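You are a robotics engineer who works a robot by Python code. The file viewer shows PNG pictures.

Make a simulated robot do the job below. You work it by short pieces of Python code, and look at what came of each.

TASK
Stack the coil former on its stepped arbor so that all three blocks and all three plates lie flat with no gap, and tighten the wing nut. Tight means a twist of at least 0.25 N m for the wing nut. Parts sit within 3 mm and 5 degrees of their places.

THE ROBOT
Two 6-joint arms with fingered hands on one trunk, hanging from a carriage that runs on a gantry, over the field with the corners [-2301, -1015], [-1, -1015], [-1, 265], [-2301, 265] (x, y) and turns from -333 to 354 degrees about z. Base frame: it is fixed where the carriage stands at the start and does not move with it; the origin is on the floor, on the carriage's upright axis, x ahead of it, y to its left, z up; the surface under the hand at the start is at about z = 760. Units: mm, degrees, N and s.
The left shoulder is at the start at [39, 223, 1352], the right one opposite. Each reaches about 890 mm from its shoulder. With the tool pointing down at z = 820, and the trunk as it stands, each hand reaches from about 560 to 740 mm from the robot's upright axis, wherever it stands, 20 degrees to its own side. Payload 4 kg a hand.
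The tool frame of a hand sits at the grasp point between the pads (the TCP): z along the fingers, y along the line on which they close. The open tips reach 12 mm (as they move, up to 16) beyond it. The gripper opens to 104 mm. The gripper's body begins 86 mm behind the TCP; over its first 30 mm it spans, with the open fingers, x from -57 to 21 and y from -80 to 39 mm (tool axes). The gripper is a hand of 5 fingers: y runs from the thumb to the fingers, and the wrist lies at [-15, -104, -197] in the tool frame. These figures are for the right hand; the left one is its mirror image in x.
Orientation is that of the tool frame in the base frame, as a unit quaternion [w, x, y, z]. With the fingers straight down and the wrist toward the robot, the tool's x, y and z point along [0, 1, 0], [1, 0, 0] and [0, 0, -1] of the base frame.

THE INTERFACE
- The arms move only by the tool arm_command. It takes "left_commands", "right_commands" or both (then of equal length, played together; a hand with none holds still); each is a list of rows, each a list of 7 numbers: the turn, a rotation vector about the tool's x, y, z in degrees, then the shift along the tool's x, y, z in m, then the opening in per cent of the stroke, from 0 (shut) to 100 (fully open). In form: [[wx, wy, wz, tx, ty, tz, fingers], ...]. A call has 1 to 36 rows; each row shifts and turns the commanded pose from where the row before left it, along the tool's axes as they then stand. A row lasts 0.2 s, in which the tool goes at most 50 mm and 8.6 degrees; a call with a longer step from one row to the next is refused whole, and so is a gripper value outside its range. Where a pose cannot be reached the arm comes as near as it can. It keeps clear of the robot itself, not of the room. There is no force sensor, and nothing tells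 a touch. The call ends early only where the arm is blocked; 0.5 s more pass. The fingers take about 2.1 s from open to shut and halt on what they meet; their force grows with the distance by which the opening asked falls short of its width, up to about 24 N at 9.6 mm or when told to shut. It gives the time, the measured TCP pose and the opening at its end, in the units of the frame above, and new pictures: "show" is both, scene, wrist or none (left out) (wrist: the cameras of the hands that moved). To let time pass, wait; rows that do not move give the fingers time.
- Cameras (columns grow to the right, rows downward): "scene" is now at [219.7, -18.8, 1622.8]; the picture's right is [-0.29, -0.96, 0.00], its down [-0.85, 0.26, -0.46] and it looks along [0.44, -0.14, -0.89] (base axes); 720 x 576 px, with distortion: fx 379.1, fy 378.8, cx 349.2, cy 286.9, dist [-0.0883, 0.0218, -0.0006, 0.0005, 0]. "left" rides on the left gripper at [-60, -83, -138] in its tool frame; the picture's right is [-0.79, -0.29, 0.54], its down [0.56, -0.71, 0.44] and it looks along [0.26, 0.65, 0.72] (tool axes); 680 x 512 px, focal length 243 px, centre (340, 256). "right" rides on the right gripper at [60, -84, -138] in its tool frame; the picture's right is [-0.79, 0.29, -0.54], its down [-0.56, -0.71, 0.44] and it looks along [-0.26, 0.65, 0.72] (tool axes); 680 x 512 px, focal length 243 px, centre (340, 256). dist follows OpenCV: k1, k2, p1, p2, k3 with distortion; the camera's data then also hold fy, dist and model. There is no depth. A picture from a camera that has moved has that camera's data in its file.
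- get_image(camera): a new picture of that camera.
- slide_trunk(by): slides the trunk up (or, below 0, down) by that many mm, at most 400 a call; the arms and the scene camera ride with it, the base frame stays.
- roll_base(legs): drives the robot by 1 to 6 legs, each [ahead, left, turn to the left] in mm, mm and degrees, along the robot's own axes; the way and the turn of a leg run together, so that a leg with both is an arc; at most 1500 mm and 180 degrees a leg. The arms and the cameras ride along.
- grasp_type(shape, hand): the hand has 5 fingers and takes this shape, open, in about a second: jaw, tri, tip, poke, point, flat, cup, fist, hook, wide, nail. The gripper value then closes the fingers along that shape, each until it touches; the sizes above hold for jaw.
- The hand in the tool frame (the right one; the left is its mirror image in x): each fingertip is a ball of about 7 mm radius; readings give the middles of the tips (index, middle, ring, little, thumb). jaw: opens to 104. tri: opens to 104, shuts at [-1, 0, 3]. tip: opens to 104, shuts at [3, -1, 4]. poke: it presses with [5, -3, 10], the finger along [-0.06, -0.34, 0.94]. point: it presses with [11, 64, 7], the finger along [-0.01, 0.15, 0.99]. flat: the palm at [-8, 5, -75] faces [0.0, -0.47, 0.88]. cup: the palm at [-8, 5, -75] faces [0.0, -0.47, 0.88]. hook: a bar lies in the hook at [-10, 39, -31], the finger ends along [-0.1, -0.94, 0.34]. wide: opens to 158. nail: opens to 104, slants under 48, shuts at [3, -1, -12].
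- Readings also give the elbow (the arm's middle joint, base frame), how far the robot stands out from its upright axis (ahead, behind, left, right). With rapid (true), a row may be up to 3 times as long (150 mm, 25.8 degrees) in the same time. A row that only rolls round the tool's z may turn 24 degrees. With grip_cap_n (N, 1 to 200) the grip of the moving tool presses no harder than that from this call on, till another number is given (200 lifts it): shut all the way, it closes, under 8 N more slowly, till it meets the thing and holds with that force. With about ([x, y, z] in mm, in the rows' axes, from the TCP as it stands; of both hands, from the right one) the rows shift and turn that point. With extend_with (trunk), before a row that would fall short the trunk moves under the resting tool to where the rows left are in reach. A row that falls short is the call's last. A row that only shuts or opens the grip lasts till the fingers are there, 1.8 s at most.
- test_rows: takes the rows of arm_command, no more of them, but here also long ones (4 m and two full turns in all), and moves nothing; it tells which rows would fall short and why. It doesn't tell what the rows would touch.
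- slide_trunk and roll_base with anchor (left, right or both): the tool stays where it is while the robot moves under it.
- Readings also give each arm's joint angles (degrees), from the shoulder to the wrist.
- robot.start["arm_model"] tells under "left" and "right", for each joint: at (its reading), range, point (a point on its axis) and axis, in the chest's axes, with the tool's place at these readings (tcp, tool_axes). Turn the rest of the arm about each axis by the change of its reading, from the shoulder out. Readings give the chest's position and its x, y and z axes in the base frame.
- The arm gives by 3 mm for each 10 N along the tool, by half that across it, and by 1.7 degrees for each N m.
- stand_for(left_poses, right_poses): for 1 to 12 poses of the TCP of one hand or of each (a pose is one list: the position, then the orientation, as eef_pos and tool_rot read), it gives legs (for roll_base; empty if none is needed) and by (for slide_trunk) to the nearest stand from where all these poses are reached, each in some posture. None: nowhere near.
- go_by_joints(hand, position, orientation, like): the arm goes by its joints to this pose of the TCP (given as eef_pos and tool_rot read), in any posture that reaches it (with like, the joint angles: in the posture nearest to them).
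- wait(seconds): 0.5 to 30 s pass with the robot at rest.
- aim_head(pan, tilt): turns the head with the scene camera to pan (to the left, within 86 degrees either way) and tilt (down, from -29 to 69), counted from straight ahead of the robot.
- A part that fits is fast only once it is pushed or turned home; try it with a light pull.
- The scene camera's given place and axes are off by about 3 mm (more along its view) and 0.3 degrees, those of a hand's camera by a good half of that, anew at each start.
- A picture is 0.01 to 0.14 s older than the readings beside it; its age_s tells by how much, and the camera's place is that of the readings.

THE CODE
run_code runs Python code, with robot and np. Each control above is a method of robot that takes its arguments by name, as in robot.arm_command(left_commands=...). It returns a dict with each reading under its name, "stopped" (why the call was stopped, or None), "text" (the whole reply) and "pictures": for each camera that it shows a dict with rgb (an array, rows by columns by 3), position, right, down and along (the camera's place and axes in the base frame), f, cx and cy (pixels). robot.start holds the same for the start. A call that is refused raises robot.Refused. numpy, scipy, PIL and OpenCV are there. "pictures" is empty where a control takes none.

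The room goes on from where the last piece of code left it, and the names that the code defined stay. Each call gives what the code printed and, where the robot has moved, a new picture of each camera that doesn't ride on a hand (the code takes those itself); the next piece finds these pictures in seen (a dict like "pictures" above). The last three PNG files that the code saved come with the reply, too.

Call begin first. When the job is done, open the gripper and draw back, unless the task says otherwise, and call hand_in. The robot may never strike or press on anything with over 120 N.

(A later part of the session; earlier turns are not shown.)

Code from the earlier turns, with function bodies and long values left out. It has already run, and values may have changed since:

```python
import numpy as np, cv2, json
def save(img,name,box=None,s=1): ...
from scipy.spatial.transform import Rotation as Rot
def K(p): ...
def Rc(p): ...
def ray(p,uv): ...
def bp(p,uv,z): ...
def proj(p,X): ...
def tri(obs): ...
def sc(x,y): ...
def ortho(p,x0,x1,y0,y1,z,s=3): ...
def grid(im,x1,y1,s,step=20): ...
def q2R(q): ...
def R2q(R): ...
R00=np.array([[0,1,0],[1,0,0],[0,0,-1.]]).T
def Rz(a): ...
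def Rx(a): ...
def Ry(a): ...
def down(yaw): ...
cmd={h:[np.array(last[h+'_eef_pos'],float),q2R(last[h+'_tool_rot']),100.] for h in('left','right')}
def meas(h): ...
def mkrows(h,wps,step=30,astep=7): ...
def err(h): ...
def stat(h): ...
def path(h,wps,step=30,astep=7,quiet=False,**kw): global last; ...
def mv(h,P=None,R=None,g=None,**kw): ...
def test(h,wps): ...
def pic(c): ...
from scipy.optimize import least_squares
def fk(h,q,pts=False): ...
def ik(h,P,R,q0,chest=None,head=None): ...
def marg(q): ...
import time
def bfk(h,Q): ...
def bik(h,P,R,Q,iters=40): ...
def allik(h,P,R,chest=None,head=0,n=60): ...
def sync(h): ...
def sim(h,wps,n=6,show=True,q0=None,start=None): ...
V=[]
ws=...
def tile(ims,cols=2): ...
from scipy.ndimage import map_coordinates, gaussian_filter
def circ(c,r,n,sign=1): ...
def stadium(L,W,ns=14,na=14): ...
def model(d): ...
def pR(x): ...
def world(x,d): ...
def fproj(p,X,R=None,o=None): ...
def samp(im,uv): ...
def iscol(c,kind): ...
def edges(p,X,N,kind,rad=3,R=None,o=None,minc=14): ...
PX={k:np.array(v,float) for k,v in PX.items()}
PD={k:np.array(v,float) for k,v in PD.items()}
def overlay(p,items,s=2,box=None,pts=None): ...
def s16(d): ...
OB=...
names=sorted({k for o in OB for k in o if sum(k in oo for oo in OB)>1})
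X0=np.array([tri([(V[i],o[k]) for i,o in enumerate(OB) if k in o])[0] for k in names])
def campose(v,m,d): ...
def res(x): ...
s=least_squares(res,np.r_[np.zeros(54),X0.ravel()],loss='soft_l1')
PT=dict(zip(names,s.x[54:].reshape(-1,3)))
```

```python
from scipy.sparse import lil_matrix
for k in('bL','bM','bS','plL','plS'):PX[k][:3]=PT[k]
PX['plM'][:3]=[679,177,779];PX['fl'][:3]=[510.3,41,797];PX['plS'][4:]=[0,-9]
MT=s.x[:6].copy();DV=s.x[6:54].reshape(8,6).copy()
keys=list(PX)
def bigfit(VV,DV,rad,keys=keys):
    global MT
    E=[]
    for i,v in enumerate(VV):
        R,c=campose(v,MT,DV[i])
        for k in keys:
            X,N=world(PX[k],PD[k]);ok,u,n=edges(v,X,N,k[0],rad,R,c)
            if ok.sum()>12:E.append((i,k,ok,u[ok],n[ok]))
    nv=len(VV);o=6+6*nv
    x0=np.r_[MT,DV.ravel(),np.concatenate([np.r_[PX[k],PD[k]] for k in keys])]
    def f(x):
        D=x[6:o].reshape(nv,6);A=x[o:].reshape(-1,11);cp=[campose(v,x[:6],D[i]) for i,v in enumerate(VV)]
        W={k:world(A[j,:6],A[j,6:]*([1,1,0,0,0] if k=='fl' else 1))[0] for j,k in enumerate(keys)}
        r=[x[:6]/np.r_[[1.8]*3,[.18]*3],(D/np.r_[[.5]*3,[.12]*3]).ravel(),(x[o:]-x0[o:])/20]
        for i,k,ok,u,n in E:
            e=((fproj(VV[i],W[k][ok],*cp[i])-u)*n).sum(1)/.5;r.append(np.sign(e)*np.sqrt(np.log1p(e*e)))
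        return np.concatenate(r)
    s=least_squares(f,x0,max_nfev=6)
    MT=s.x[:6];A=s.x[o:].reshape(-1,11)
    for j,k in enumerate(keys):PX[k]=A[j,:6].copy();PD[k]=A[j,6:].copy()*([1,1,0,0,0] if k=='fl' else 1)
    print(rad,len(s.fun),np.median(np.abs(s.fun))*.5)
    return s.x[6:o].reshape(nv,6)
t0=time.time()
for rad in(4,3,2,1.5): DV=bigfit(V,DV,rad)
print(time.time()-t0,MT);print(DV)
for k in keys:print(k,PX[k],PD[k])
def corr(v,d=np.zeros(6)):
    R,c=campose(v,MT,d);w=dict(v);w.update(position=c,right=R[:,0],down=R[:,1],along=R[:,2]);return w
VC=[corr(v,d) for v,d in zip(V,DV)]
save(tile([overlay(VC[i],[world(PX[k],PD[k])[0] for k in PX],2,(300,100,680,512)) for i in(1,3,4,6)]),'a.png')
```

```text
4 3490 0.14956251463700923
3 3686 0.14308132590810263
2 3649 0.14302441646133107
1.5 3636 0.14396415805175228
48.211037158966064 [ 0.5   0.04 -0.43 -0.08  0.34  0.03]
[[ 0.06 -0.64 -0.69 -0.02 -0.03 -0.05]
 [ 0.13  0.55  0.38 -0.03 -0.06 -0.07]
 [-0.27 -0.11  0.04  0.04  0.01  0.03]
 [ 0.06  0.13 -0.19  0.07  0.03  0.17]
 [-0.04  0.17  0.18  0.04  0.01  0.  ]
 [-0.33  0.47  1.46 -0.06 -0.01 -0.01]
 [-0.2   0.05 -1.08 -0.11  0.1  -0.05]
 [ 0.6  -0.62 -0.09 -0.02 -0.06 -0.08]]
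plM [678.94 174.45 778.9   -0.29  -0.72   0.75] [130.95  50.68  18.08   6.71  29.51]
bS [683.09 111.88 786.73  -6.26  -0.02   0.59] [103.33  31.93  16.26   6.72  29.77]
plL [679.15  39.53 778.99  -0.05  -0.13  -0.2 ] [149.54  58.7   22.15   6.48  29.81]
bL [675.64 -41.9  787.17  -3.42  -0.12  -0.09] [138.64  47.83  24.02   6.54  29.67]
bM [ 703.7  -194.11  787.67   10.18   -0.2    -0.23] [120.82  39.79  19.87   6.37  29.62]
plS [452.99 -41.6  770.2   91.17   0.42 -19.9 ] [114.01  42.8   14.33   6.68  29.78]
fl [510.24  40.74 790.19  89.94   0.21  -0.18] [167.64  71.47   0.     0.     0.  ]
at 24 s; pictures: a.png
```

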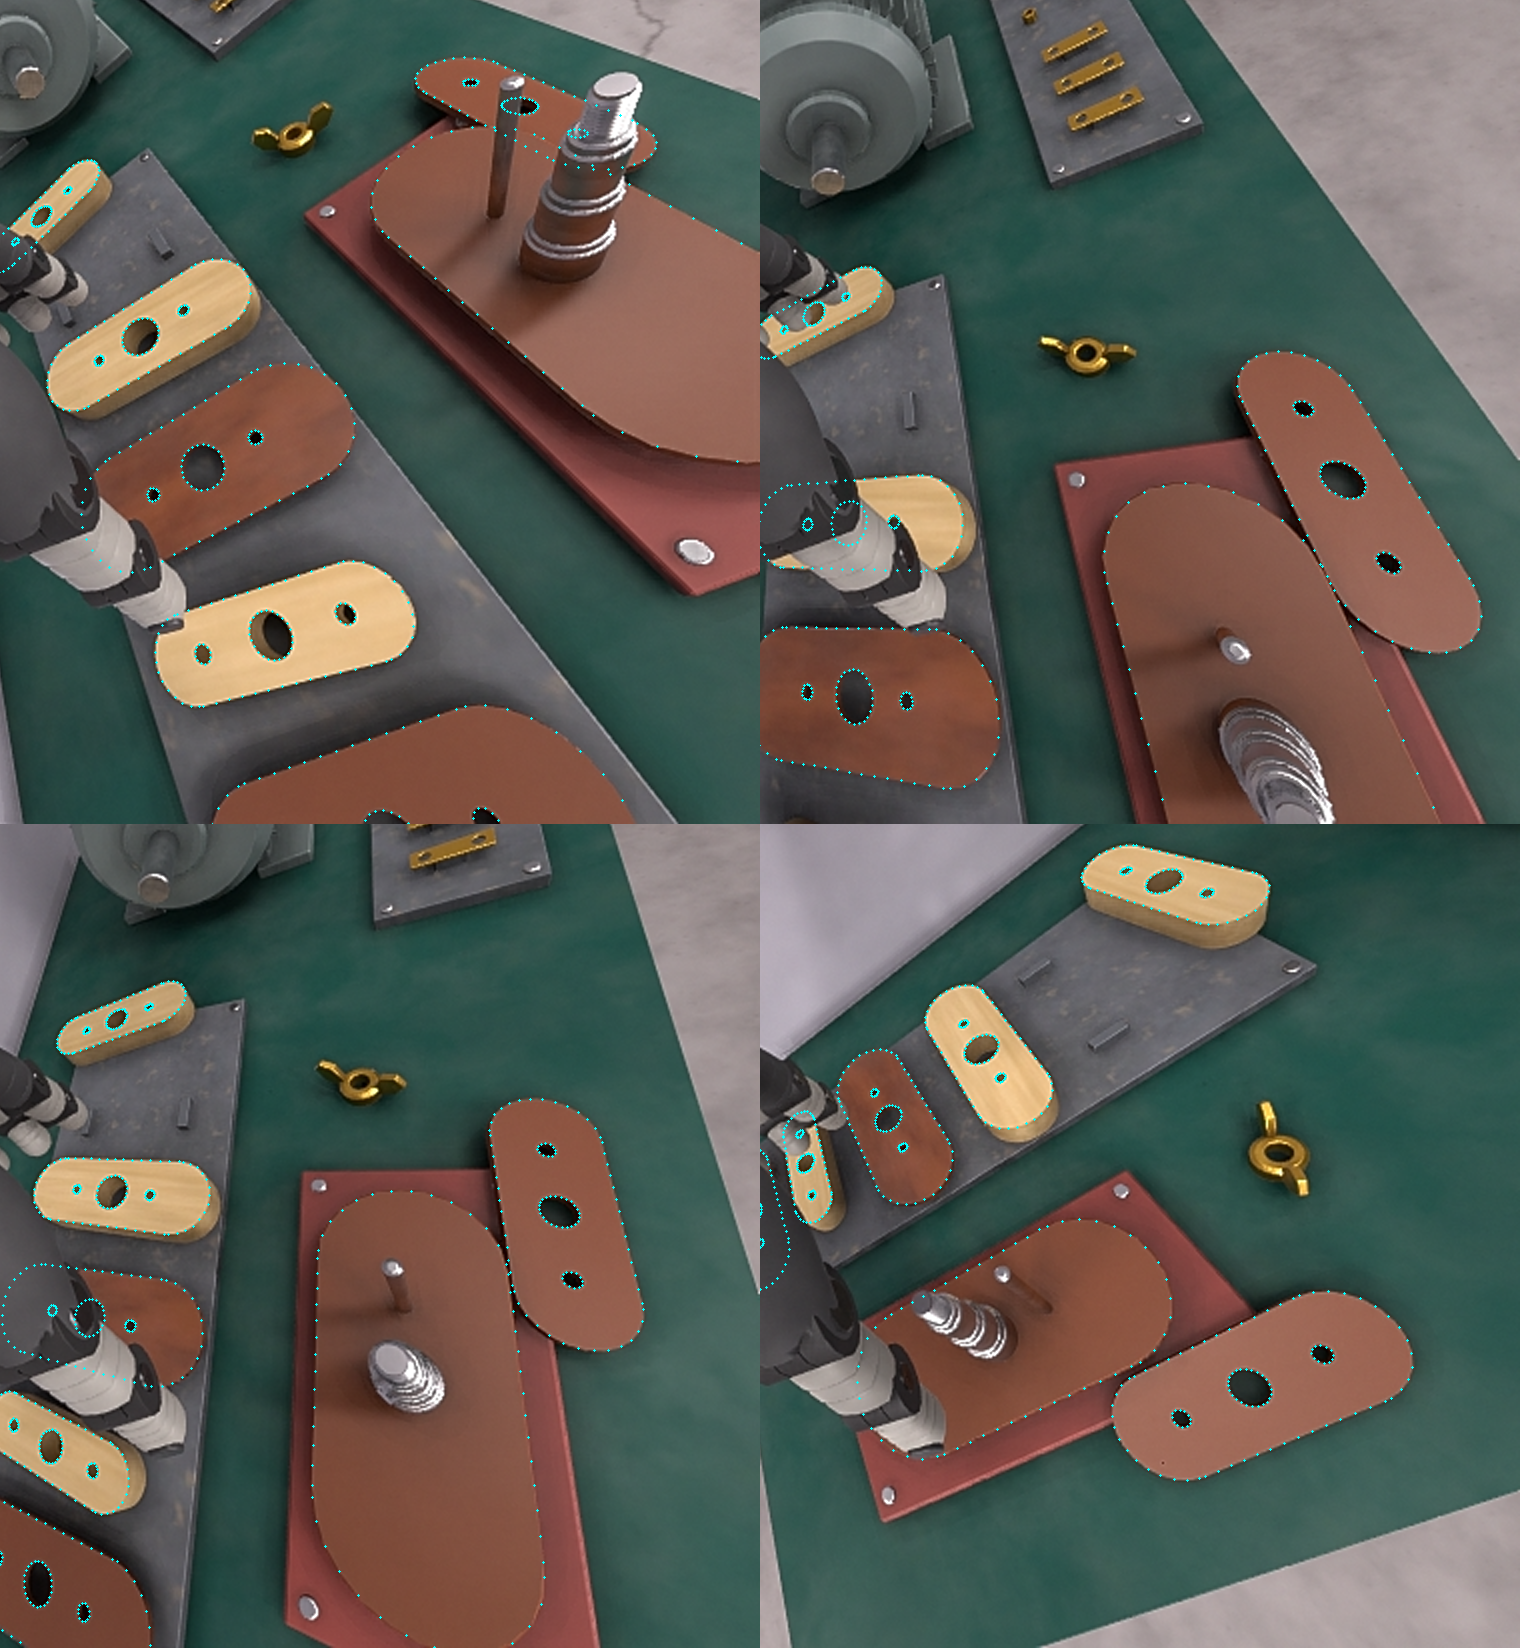

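```python
AX=np.array([510.3,40.7]);PIN=np.array([510.35,11.0])
def vplane(p,c,w=45,z0=780,z1=890,s=7,off=0):
    d=p['position'][:2]-c[:2];d/=np.linalg.norm(d);t=np.array([-d[1],d[0]])
    a=np.arange(-w,w,1/s);zs=np.arange(z1,z0,-1/s);A,Z=np.meshgrid(a,zs)
    X=np.c_[c[0]+off*d[0]+A.ravel()*t[0],c[1]+off*d[1]+A.ravel()*t[1],Z.ravel()]
    uv=fproj(p,X).reshape(A.shape+(2,)).astype(np.float32);im=cv2.remap(p['rgb'],uv[...,0],uv[...,1],cv2.INTER_CUBIC)
    for z in range(int(z0),int(z1),5):
        v=int((z1-z)*s);cv2.line(im,(0,v),(10,v),(255,255,0),1)
        if z%10==0:cv2.putText(im,str(z),(12,v+4),0,.4,(255,255,0),1)
    for x in range(-40,41,5):
        u=int((x+w)*s);cv2.line(im,(u,0),(u,16 if x%10==0 else 8),(255,255,0),1)
    return im
save(np.hstack([vplane(VC[1],AX),vplane(VC[0],AX)]),'a.png')
def lower(k,t):
    X,N=world(PX[k],PD[k]*[1,1,0,0,0]);return X-t*pR(PX[k])[:,2]
save(np.hstack([overlay(VC[6],[lower('bM',20),lower('bL',20),lower('plL',3)],5,(330,100,590,300))]),'b.png')
save(np.hstack([overlay(VC[1],[lower('fl',3),lower('bL',20),lower('plL',3)],4,(310,140,680,400))]),'c.png')
for i,c in((6,(925,275)),(6,(578,716)),(6,(774,438))):
    pass
print(tri([(VC[6],((774+.5)/1.6-.5,(438+.5)/1.6-.5)),(VC[2],(523,336)),(VC[3],(448,331)),(VC[7],((656+.5)/1.6-.5,(454+.5)/1.6-.5))]))
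print(tri([(VC[6],((924+.5)/1.6-.5,(272+.5)/1.6-.5)),(VC[2],(397,248)),(VC[3],(391,237)),(VC[7],((753+.5)/1.6-.5,(303+.5)/1.6-.5))]))
```

```text
(array([558.17, -62.71, 768.73]), [array([-0.3, -0.1]), array([-0. , -0.9]), array([-0.1,  0.8]), array([ 0.3, -0.1])])
(array([ 604.58, -203.76,  768.27]), [array([0.3, 0.6]), array([0.2, 0.2]), array([-0.2, -0.2]), array([-0.2, -0.3])])
at 24 s; pictures: a.png, b.png, c.png
```

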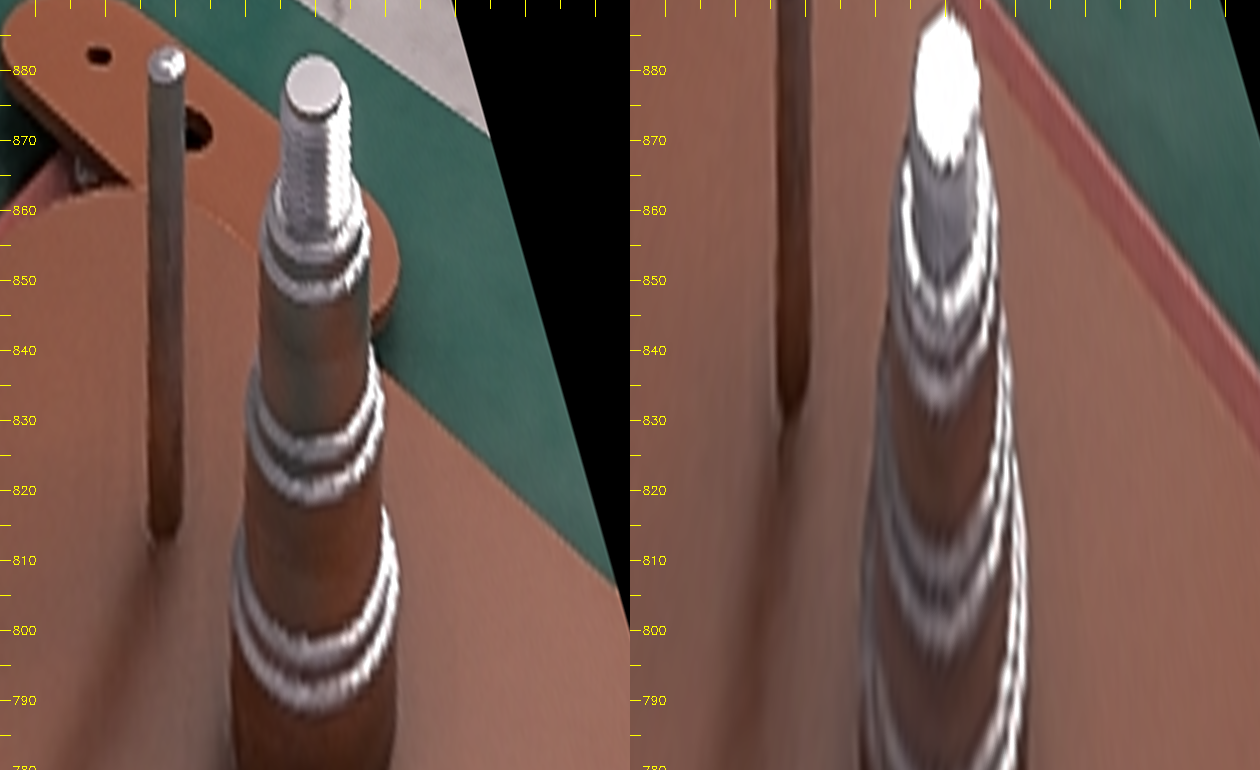

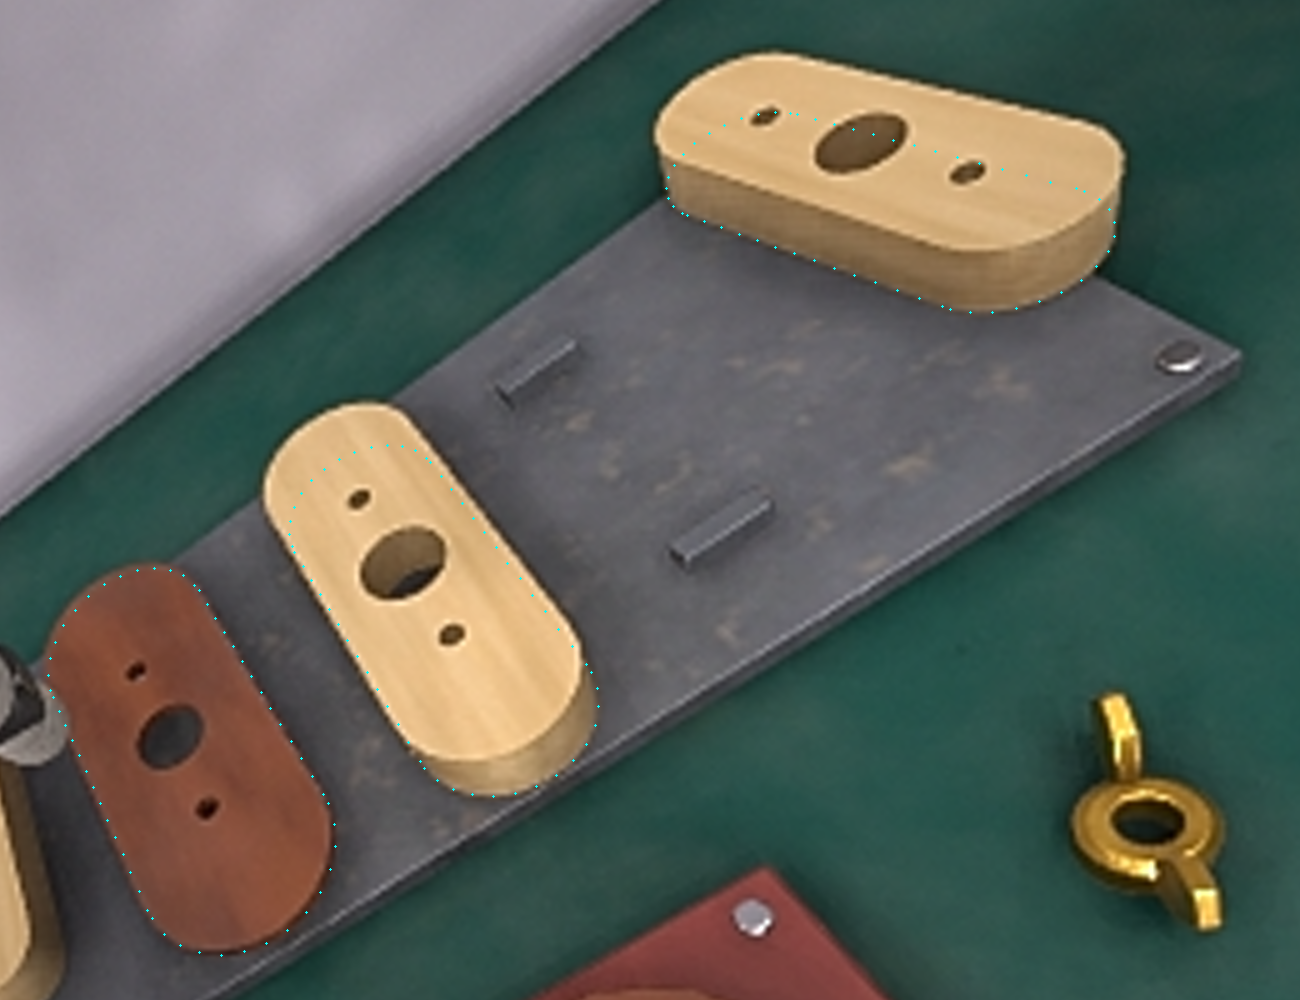

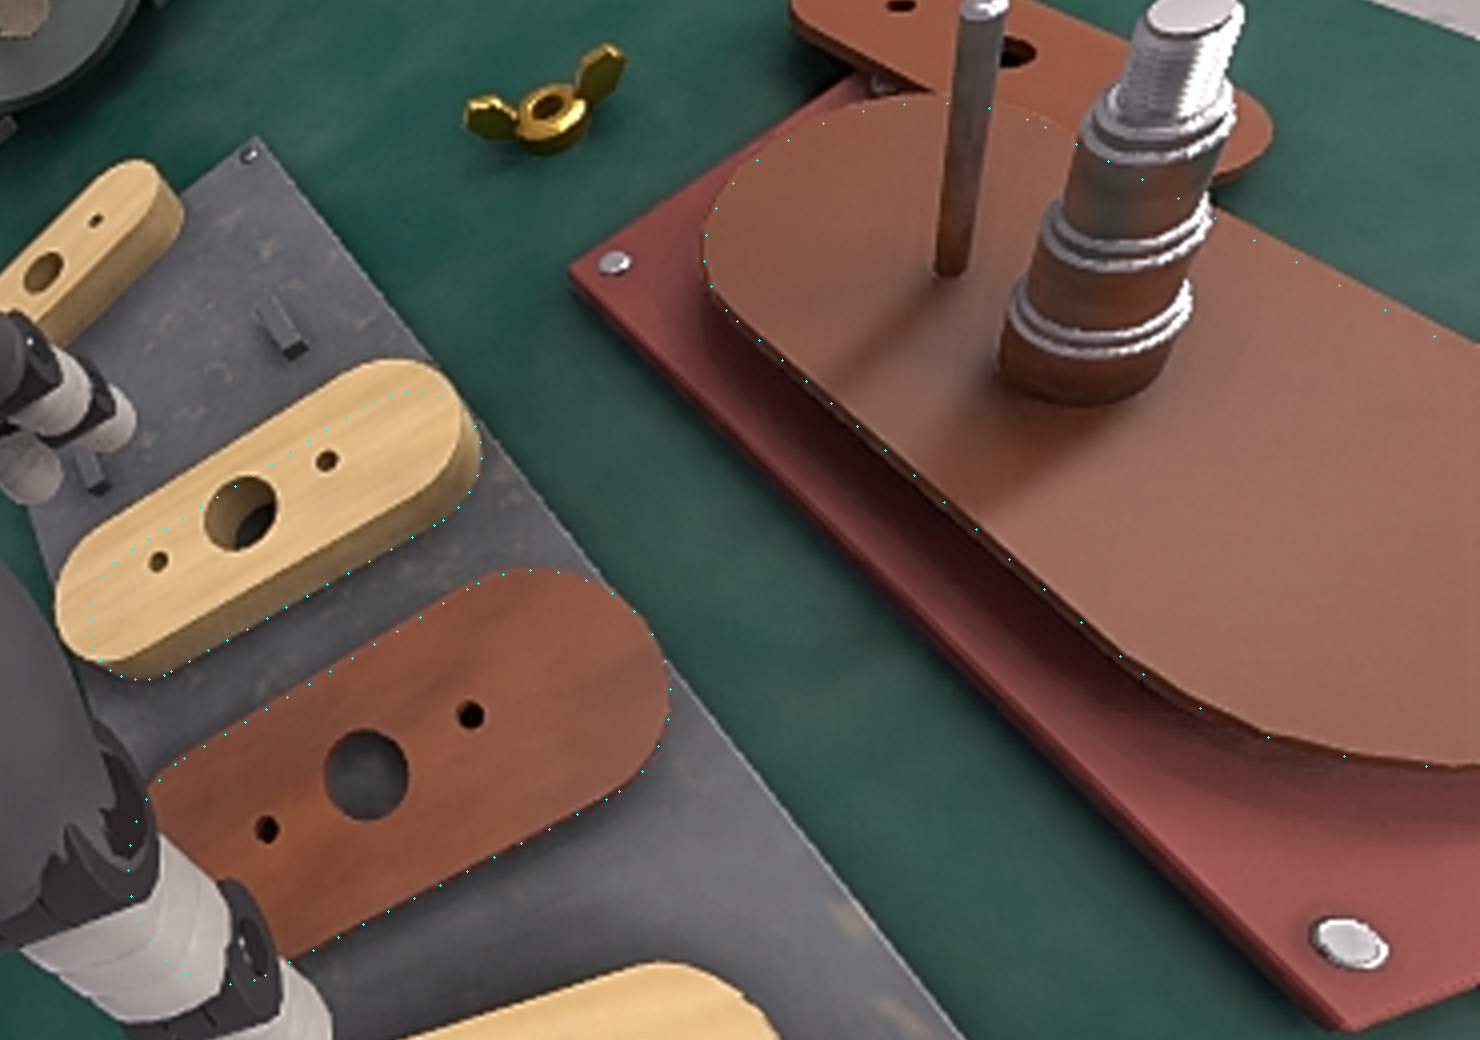

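```python
path('left',[([600,-30,930],down(-60),None),([675,-42,880],down(-93.4),None)])
last=robot.grasp_type(shape='tri',hand='left');print(last['left_fingertips'])
ims=[]
for g in(80,70,60,50,40,30,20):
    mv('left',g=g,quiet=True);print(g,last['left_opening'],last['left_fingertips'])
    if g in(60,30):ims.append(pic('left')['rgb'])
mv('left',g=62)
save(np.hstack(ims),'a.png')
```

```text
left t 27.3 pos [673.7 -40.  878.8] err [-1.3  2.  -1.2] rot [ 0.11 -0.12 -0.38] open 103.8 J [10.7, 41.7, 0.0, 80.9, 66.3, -66.6, -45.5]
[[-11.3, 58.6, 2.7], [9.6, 58.4, 4.0], [26.1, -6.3, -52.1], [42.3, -10.6, -55.7], [-0.1, -58.4, 2.1]]
80 87.8 [[-9.6, 46.6, 5.8], [9.5, 49.7, 3.8], [25.5, -6.8, -54.7], [41.4, -9.5, -61.3], [0.6, -50.3, 2.4]]
70 74.2 [[-8.7, 42.7, 3.4], [10.6, 43.1, 3.7], [25.5, -6.8, -54.7], [41.4, -9.5, -61.3], [-0.2, -44.1, 2.9]]
60 62.3 [[-8.5, 38.3, 4.4], [10.0, 37.9, 3.0], [25.5, -6.8, -54.7], [41.4, -9.5, -61.3], [-0.1, -39.4, 3.1]]
50 52.2 [[-8.1, 31.7, 4.1], [10.4, 32.2, 4.3], [25.5, -6.8, -54.7], [42.2, -10.2, -61.0], [0.4, -33.5, 3.0]]
40 39.9 [[-7.6, 27.2, 3.3], [10.0, 28.3, 4.4], [25.5, -6.8, -54.7], [42.7, -10.6, -62.3], [0.5, -28.3, 3.3]]
30 31.3 [[-8.6, 22.7, 4.4], [9.8, 23.3, 4.0], [25.5, -6.8, -54.7], [42.7, -10.6, -62.3], [0.0, -23.2, 2.8]]
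20 20.5 [[-7.0, 17.7, 4.7], [9.7, 16.8, 3.6], [25.9, -6.7, -56.1], [42.7, -10.6, -62.3], [0.9, -16.6, 2.6]]
left t 37.5 pos [675.2 -40.2 878.1] err [ 0.2  1.8 -1.9] rot [ 0.22 -0.24 -0.15] open 63.9 J [10.6, 41.8, 0.0, 81.1, 66.2, -66.4, -45.3]
at 38 s; pictures: scene, a.png
```

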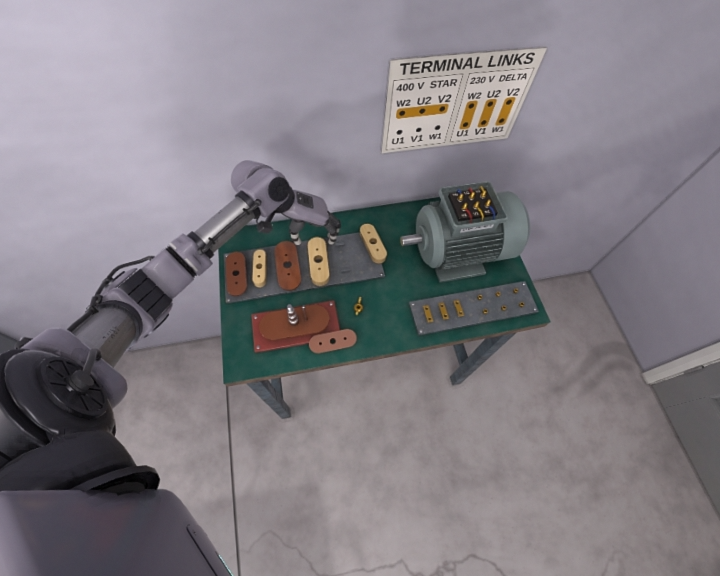

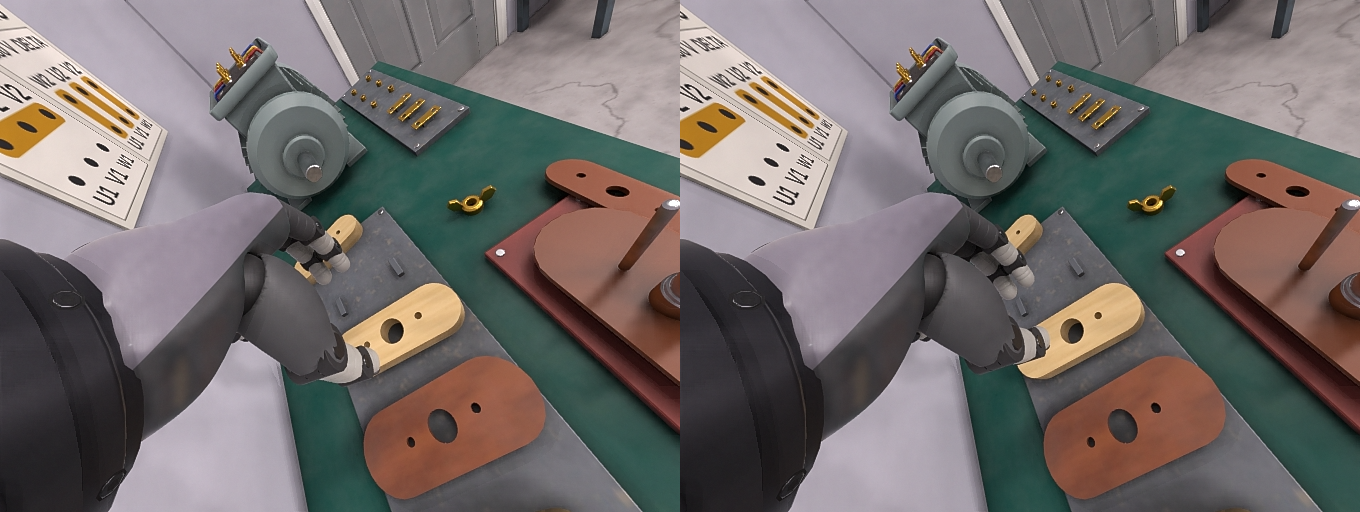

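```python
MP=np.mean([v['tool'][1].T@(v['position']-v['tool'][0]) for v in V],0)
MR=Rot.from_matrix([v['tool'][1].T@Rc(v) for v in V]).mean().as_matrix()
# true camera in tool frame
CP=MP+MR@MT[:3];CR=MR@Rot.from_rotvec(np.radians(MT[3:])).as_matrix();print(CP)
def setcam(v,R,c):
    w=dict(v);w.update(position=c,right=R[:,0],down=R[:,1],along=R[:,2]);return w
def rob(e): return np.sign(e)*np.sqrt(np.log1p(e*e))
def locate(v,ks,rads=(4,2.5,1.5),verbose=True):
    d=np.zeros(6)
    for rad in rads:
        R,c=campose(v,MT,d);E=[]
        for k in ks:
            X,N=world(PX[k],PD[k]);ok,u,n=edges(v,X,N,k[0],rad,R,c)
            if ok.sum()>8:E.append((X[ok],u[ok],n[ok]))
        if not E: print('no edges');break
        X,u,n=[np.vstack(a) for a in zip(*E)]
        s=least_squares(lambda d:np.r_[d/np.r_[[.6]*3,[.12]*3],rob(((fproj(v,X,*campose(v,MT,d))-u)*n).sum(1)/.5)*.6],d);d=s.x
    w=setcam(v,*campose(v,MT,d));w['R']=Rc(w)@CR.T;w['P']=w['position']-w['R']@CP
    if verbose and E:print('loc d',d,'n',len(X),'med',np.median(np.abs(s.fun[6:])).round(2),'TCP',w['P'],'ypr',ypr(w['R']))
    return w
def ypr(R): return Rot.from_matrix(R@R00.T).as_euler('ZYX',degrees=True)
ST=['plM','bS','plL','bL','bM','plS','fl']
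def look(ks=None,**k): return locate(pic('left'),ST if ks is None else ks,**k)
def nudge(w,P,R,**kw):
    "shift the command by the difference between the seen pose and the wanted one"
    return mv('left',cmd['left'][0]+np.array(P)-w['P'],R@w['R'].T@cmd['left'][1],**kw)
w=look()
def gpose(k,dz,dx=0):
    x=PX[k];R=down(x[3]-90);return x[:3]+[0,0,dz]+R[:,0]*dx,R
Pg,Rg=gpose('bL',-1.5,-0.5)
nudge(w,Pg+[0,0,30],Rg);w=look();print(Pg)
save(overlay(w,[world(PX[k],PD[k])[0] for k in ST],2),'a.png')
```

```text
[ -60.32  -84.12 -138.03]
loc d [ 0.06  0.66 -0.04  0.09 -0.07 -0.06] n 332 med 0.17 TCP [674.43 -38.98 879.63] ypr [-93.63   0.36   0.2 ]
left t 38.6 pos [674.7 -45.3 815.5] err [-1.01 -0.42 -0.54] rot [-0.11 -0.21 -0.37] open 64.0 J [15.0, 35.5, 0.0, 67.2, 64.6, -62.7, -56.3]
loc d [ 0.39  0.52  0.99 -0.08 -0.06 -0.08] n 276 med 0.22 TCP [674.83 -44.68 816.27] ypr [-93.67  -0.32   0.01]
[675.14 -41.87 785.67]
at 39 s; pictures: scene, a.png
```

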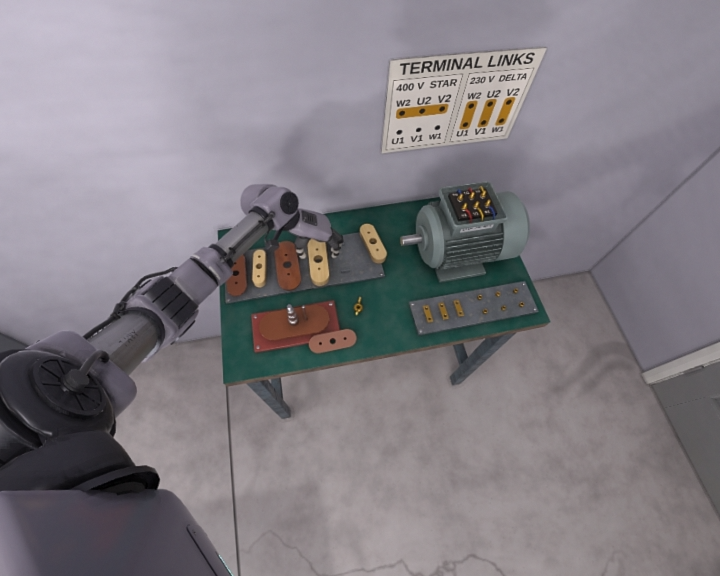

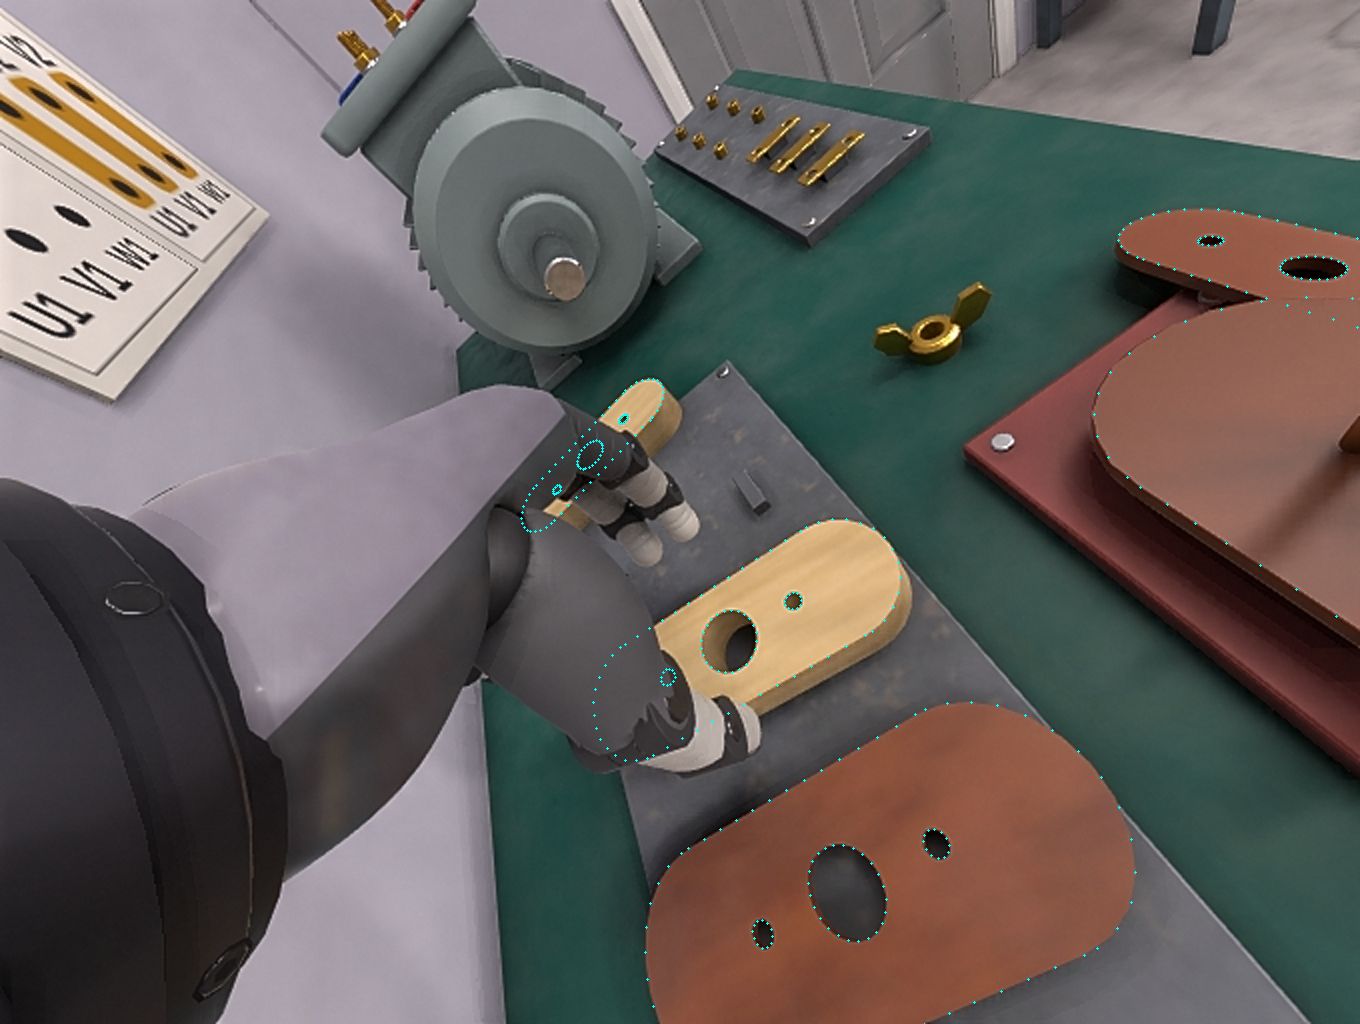

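```python
nudge(w,Pg+[0,0,14],Rg);w=look()
nudge(w,Pg,Rg,step=7);w=look()
if np.linalg.norm(w['P']-Pg)>0.8: nudge(w,Pg,Rg);w=look()
save(overlay(w,[world(PX[k],PD[k])[0] for k in ST],4,(270,200,520,440)),'a.png')
```

```text
left t 39.2 pos [675.6 -41.9 797.9] err [-0.43  0.17 -1.53] rot [ 0.03 -0.1  -0.16] open 64.0 J [15.9, 34.3, 0.0, 63.7, 64.0, -61.4, -58.5]
loc d [-0.31  1.08  1.11 -0.01 -0.08 -0.08] n 262 med 0.23 TCP [674.98 -41.5  800.03] ypr [-93.17   0.2    0.02]
left t 40.2 pos [674.2 -42.1 785.8] err [-1.99  0.33  0.73] rot [ 0.23 -0.13  0.08] open 64.0 J [17.3, 33.2, 0.0, 59.7, 64.2, -60.3, -61.6]
loc d [-0.03  0.52  0.26 -0.04 -0.14 -0.02] n 255 med 0.22 TCP [675.41 -41.14 785.96] ypr [-93.18   0.13   0.09]
left t 40.7 pos [676.4 -42.9 784.8] err [0.48 0.26 0.03] rot [ 0.13  0.12 -0.26] open 64.0 J [18.0, 33.3, 0.0, 58.5, 65.2, -60.9, -62.8]
loc d [ 0.06  0.08  0.37 -0.01 -0.11 -0.08] n 256 med 0.24 TCP [675.15 -42.16 786.14] ypr [-93.69  -0.27  -0.42]
at 41 s; pictures: scene, a.png
```

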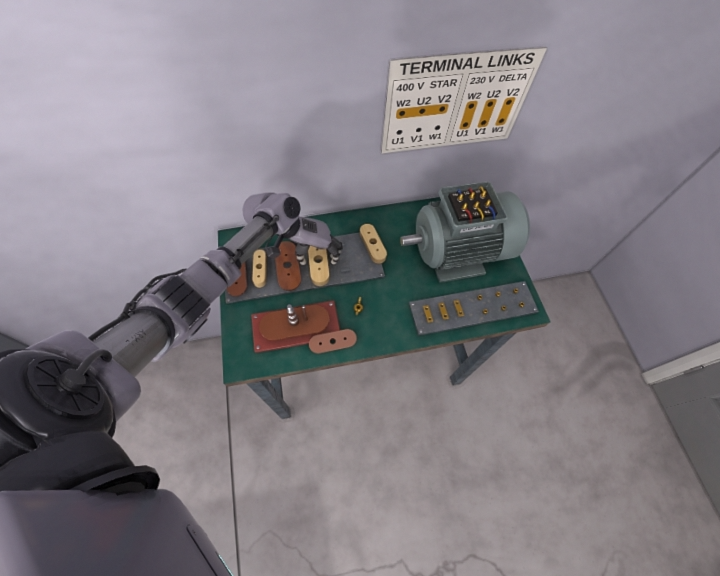

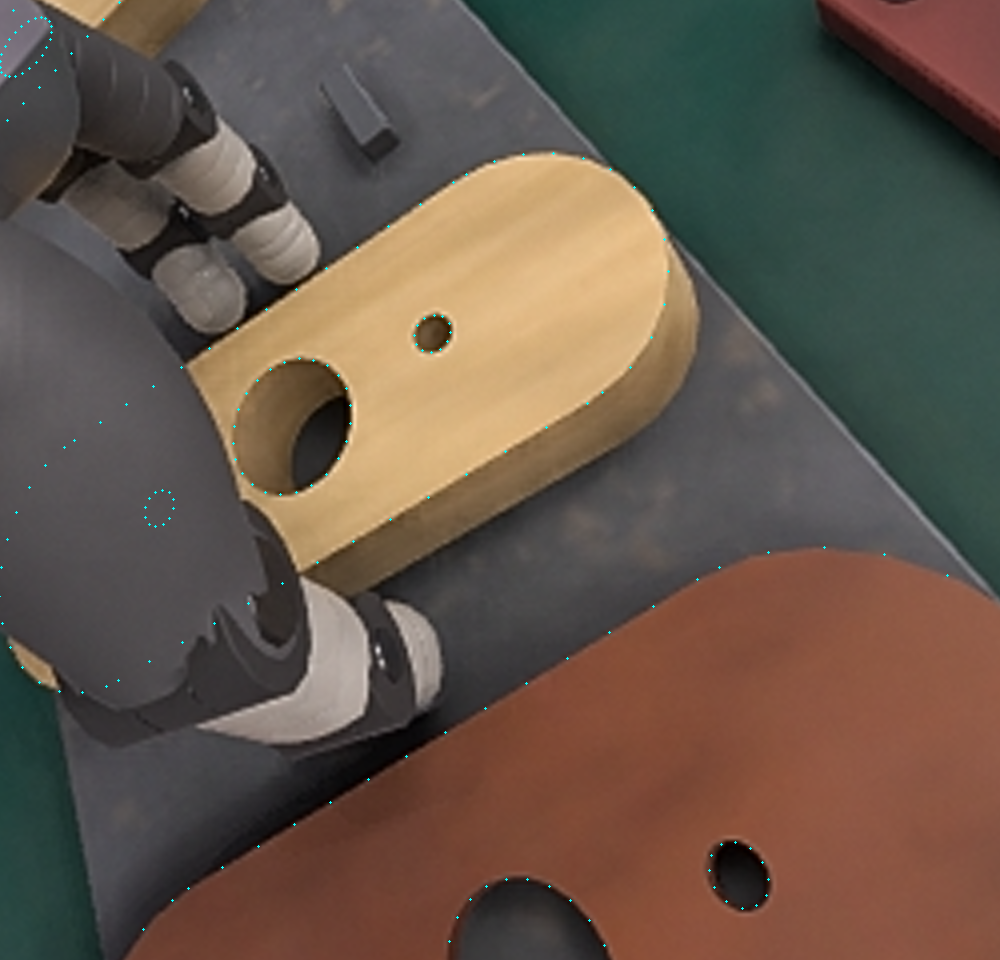

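```python
def fitpart(w,k,x0,rads=(5,3,2,1.5),sig=(3,3,3,3,3,3),verbose=True):
    x=np.array(x0,float)
    for rad in rads:
        X,N=world(x,PD[k]);ok,u,n=edges(w,X,N,k[0],rad)
        R=Rc(w)
        s=least_squares(lambda y:np.r_[(y-x0)/np.array(sig),rob(((fproj(w,world(y,PD[k])[0][ok],R)-u[ok])*n[ok]).sum(1)/.5)],x);x=s.x
    if verbose:print(k,x,'n',ok.sum(),'med',np.median(np.abs(s.fun[6:])).round(2))
    return x
def tox(P,R): return np.r_[P,Rot.from_matrix(R).as_euler('ZYX',degrees=True)]
HELD={}
def sethold(w,k,x): HELD.update(k=k,p=w['R'].T@(x[:3]-w['P']),R=w['R'].T@pR(x));print(' in hand',HELD['p'],np.degrees(Rot.from_matrix(HELD['R']).as_rotvec()) if 0 else '')
def heldx(w): return tox(w['P']+w['R']@HELD['p'],w['R']@HELD['R'])
def lookh(**kw):
    w=look();k=HELD['k'];x=fitpart(w,k,heldx(w),**kw);sethold(w,k,x);w['x']=x;return w
def show(w,name='a.png',s=4,box=(270,200,520,440),extra=[]):
    it=[world(PX[k],PD[k])[0] for k in ST]+list(extra)
    if 'x' in w: it.append(world(w['x'],PD[HELD['k']])[0])
    save(overlay(w,it,s,box),name)
ST.remove('bL')
mv('left',g=0,grip_cap_n=16);print(last['left_fingertips'])
w=look();x=fitpart(w,'bL',PX['bL']);sethold(w,'bL',x)
mv('left',cmd['left'][0]+[0,0,25],step=8);w=lookh();print(last['left_fingertips']);show(w)
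```

```text
left t 42.4 pos [676.  -42.8 784.5] err [ 0.08  0.36 -0.27] rot [ 0.01  0.12 -0.26] open 41.4 J [18.0, 33.3, 0.0, 58.5, 65.2, -60.9, -62.8]
[[-8.0, 28.4, 4.7], [9.3, 28.0, 4.4], [25.1, -6.5, -60.6], [42.0, -10.1, -64.7], [-0.8, -30.0, 3.0]]
loc d [ 0.16  0.05  0.27 -0.02 -0.09 -0.07] n 186 med 0.25 TCP [674.85 -42.04 785.82] ypr [-93.67  -0.31  -0.47]
bL [675.53 -41.51 786.63  -2.9   -0.27  -0.13] n 67 med 0.3
 in hand [ 0.64 -0.57 -0.82] 
left t 43.7 pos [673.5 -40.5 808.8] err [-2.42  2.66 -0.97] rot [ 0.01  0.12 -0.26] open 40.9 J [15.0, 35.4, 0.0, 66.1, 65.2, -62.5, -57.2]
loc d [-0.49  1.42  0.8  -0.02 -0.09  0.01] n 208 med 0.24 TCP [673.63 -40.95 810.63] ypr [-93.68  -0.21  -0.46]
bL [674.33 -40.37 811.37  -2.93  -0.91   0.13] n 66 med 0.26
 in hand [ 0.65 -0.63 -0.74] 
[[-8.0, 28.4, 4.7], [9.3, 28.0, 4.4], [27.8, -4.5, -65.0], [43.2, -6.7, -70.9], [-0.8, -30.0, 3.0]]
at 44 s; pictures: scene, a.png
```

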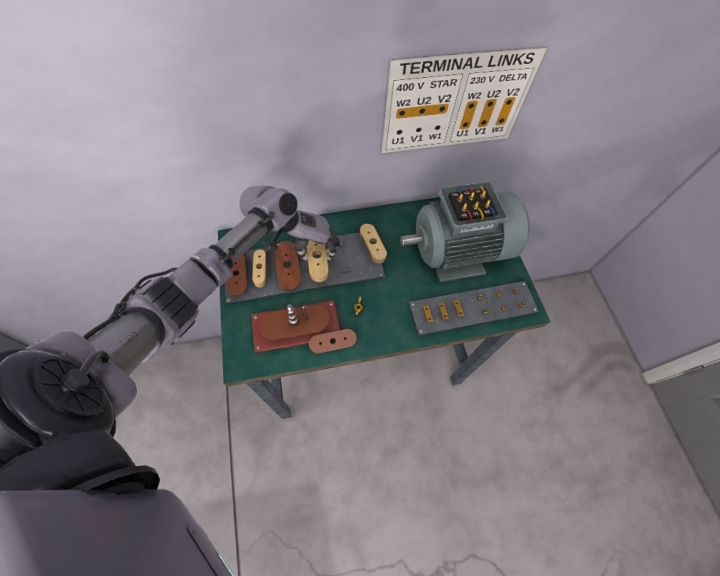

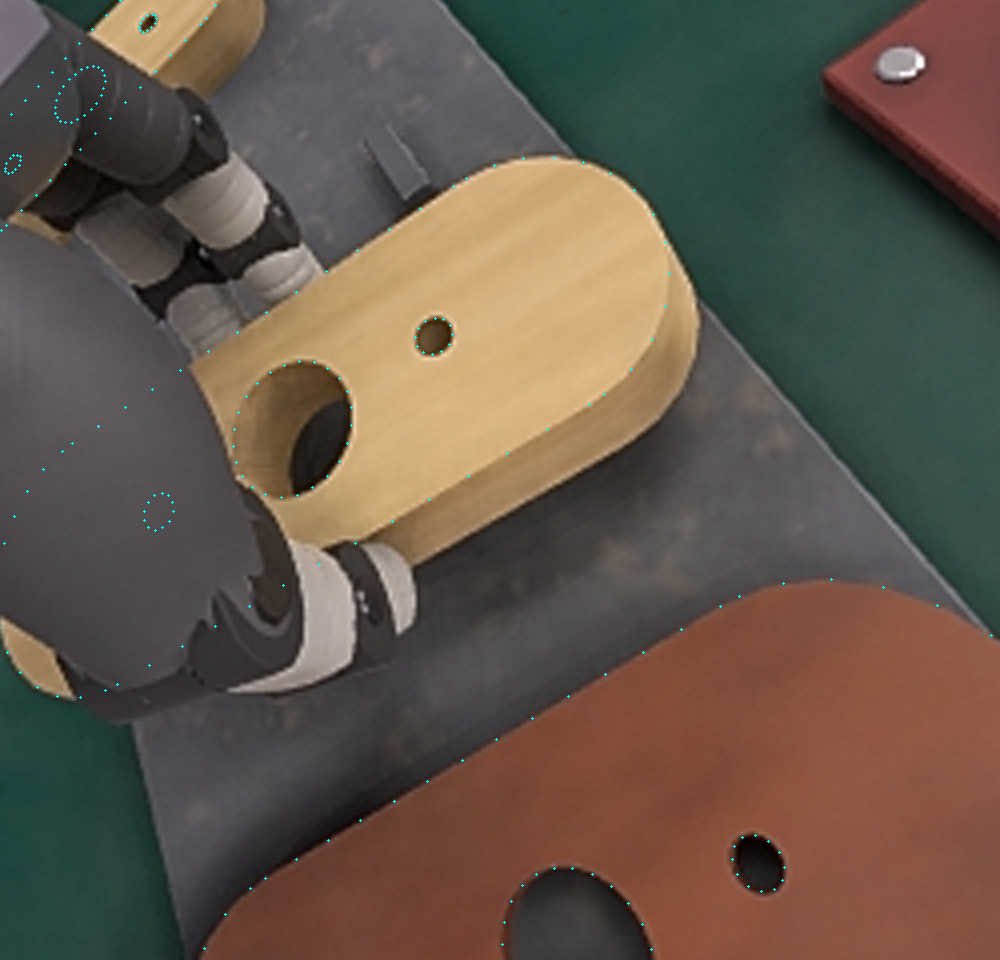

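```python
def tcpfor(x):
    R=pR(x)@HELD['R'].T;return np.array(x[:3])-R@HELD['p'],R
def slot(z): return np.array([AX[0],AX[1],z,90,0,0.])
P1,R1=tcpfor(slot(920))
ws=[(cmd['left'][0]*[1,1,0]+[0,0,900],None,None),([620,-10,920],down(-60),None),([560,30,920],down(-25),None),(P1,R1,None)]
sim('left',ws+[(P1-[0,0,115],None,None)])
path('left',ws,step=20,astep=5)
w=lookh()
nudge(w,*tcpfor(slot(905)),step=8);w=lookh();show(w,s=3,box=(250,150,620,512))
```

```text
[675.92 -43.16 900.  ] [ 11.  43.   0.  83.  67. -68. -43.] ok True marg 47 elbow [ 452.  268. 1112.]
[620. -10. 920.] [-12.  47.   0. 111.  36. -56.  16.] ok True marg 33 elbow [ 413.  361. 1115.]
[560.  30. 920.] [-19.  31.   0. 123.   1. -75.  51.] ok True marg 21 elbow [ 325.  363. 1063.]
[510.92  40.02 919.28] [-16.  10.   0. 124. -22. -88.  60.] ok True marg 20 elbow [ 227.  301. 1019.]
[510.92  40.02 804.28] [-18.   7.   0. 104. -27. -68.  68.] ok True marg 23 elbow [ 205.  301. 1018.]
left t 49.0 pos [509.   41.3 919.9] err [-1.92  1.28  0.62] rot [ 0.31  0.1  -0.07] open 40.6 J [-17.0, 10.4, 0.0, 124.9, -22.1, -88.4, 59.9]
loc d [ 1.48 -0.22 -0.18 -0.04 -0.12  0.03] n 320 med 0.19 TCP [510.35  41.46 918.35] ypr [-0.9  -0.25 -1.21]
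bL [509.78  42.32 918.68  89.76  -0.2   -0.21] n 49 med 0.17
 in hand [ 0.85 -0.58 -0.35] 
left t 49.8 pos [510.3  40.5 904. ] err [-1.14  2.1  -1.6 ] rot [ 0.03 -0.1   0.02] open 40.5 J [-17.3, 10.1, 0.0, 122.6, -22.3, -85.8, 61.3]
loc d [ 1.23  0.06  0.16  0.06 -0.07 -0.09] n 317 med 0.2 TCP [511.99  39.48 904.95] ypr [-0.49 -0.21 -1.69]
bL [511.31  40.8  905.52  88.88   0.45   0.29] n 47 med 0.28
 in hand [ 1.3  -0.68 -0.6 ]
at 50 s; pictures: scene, a.png
```

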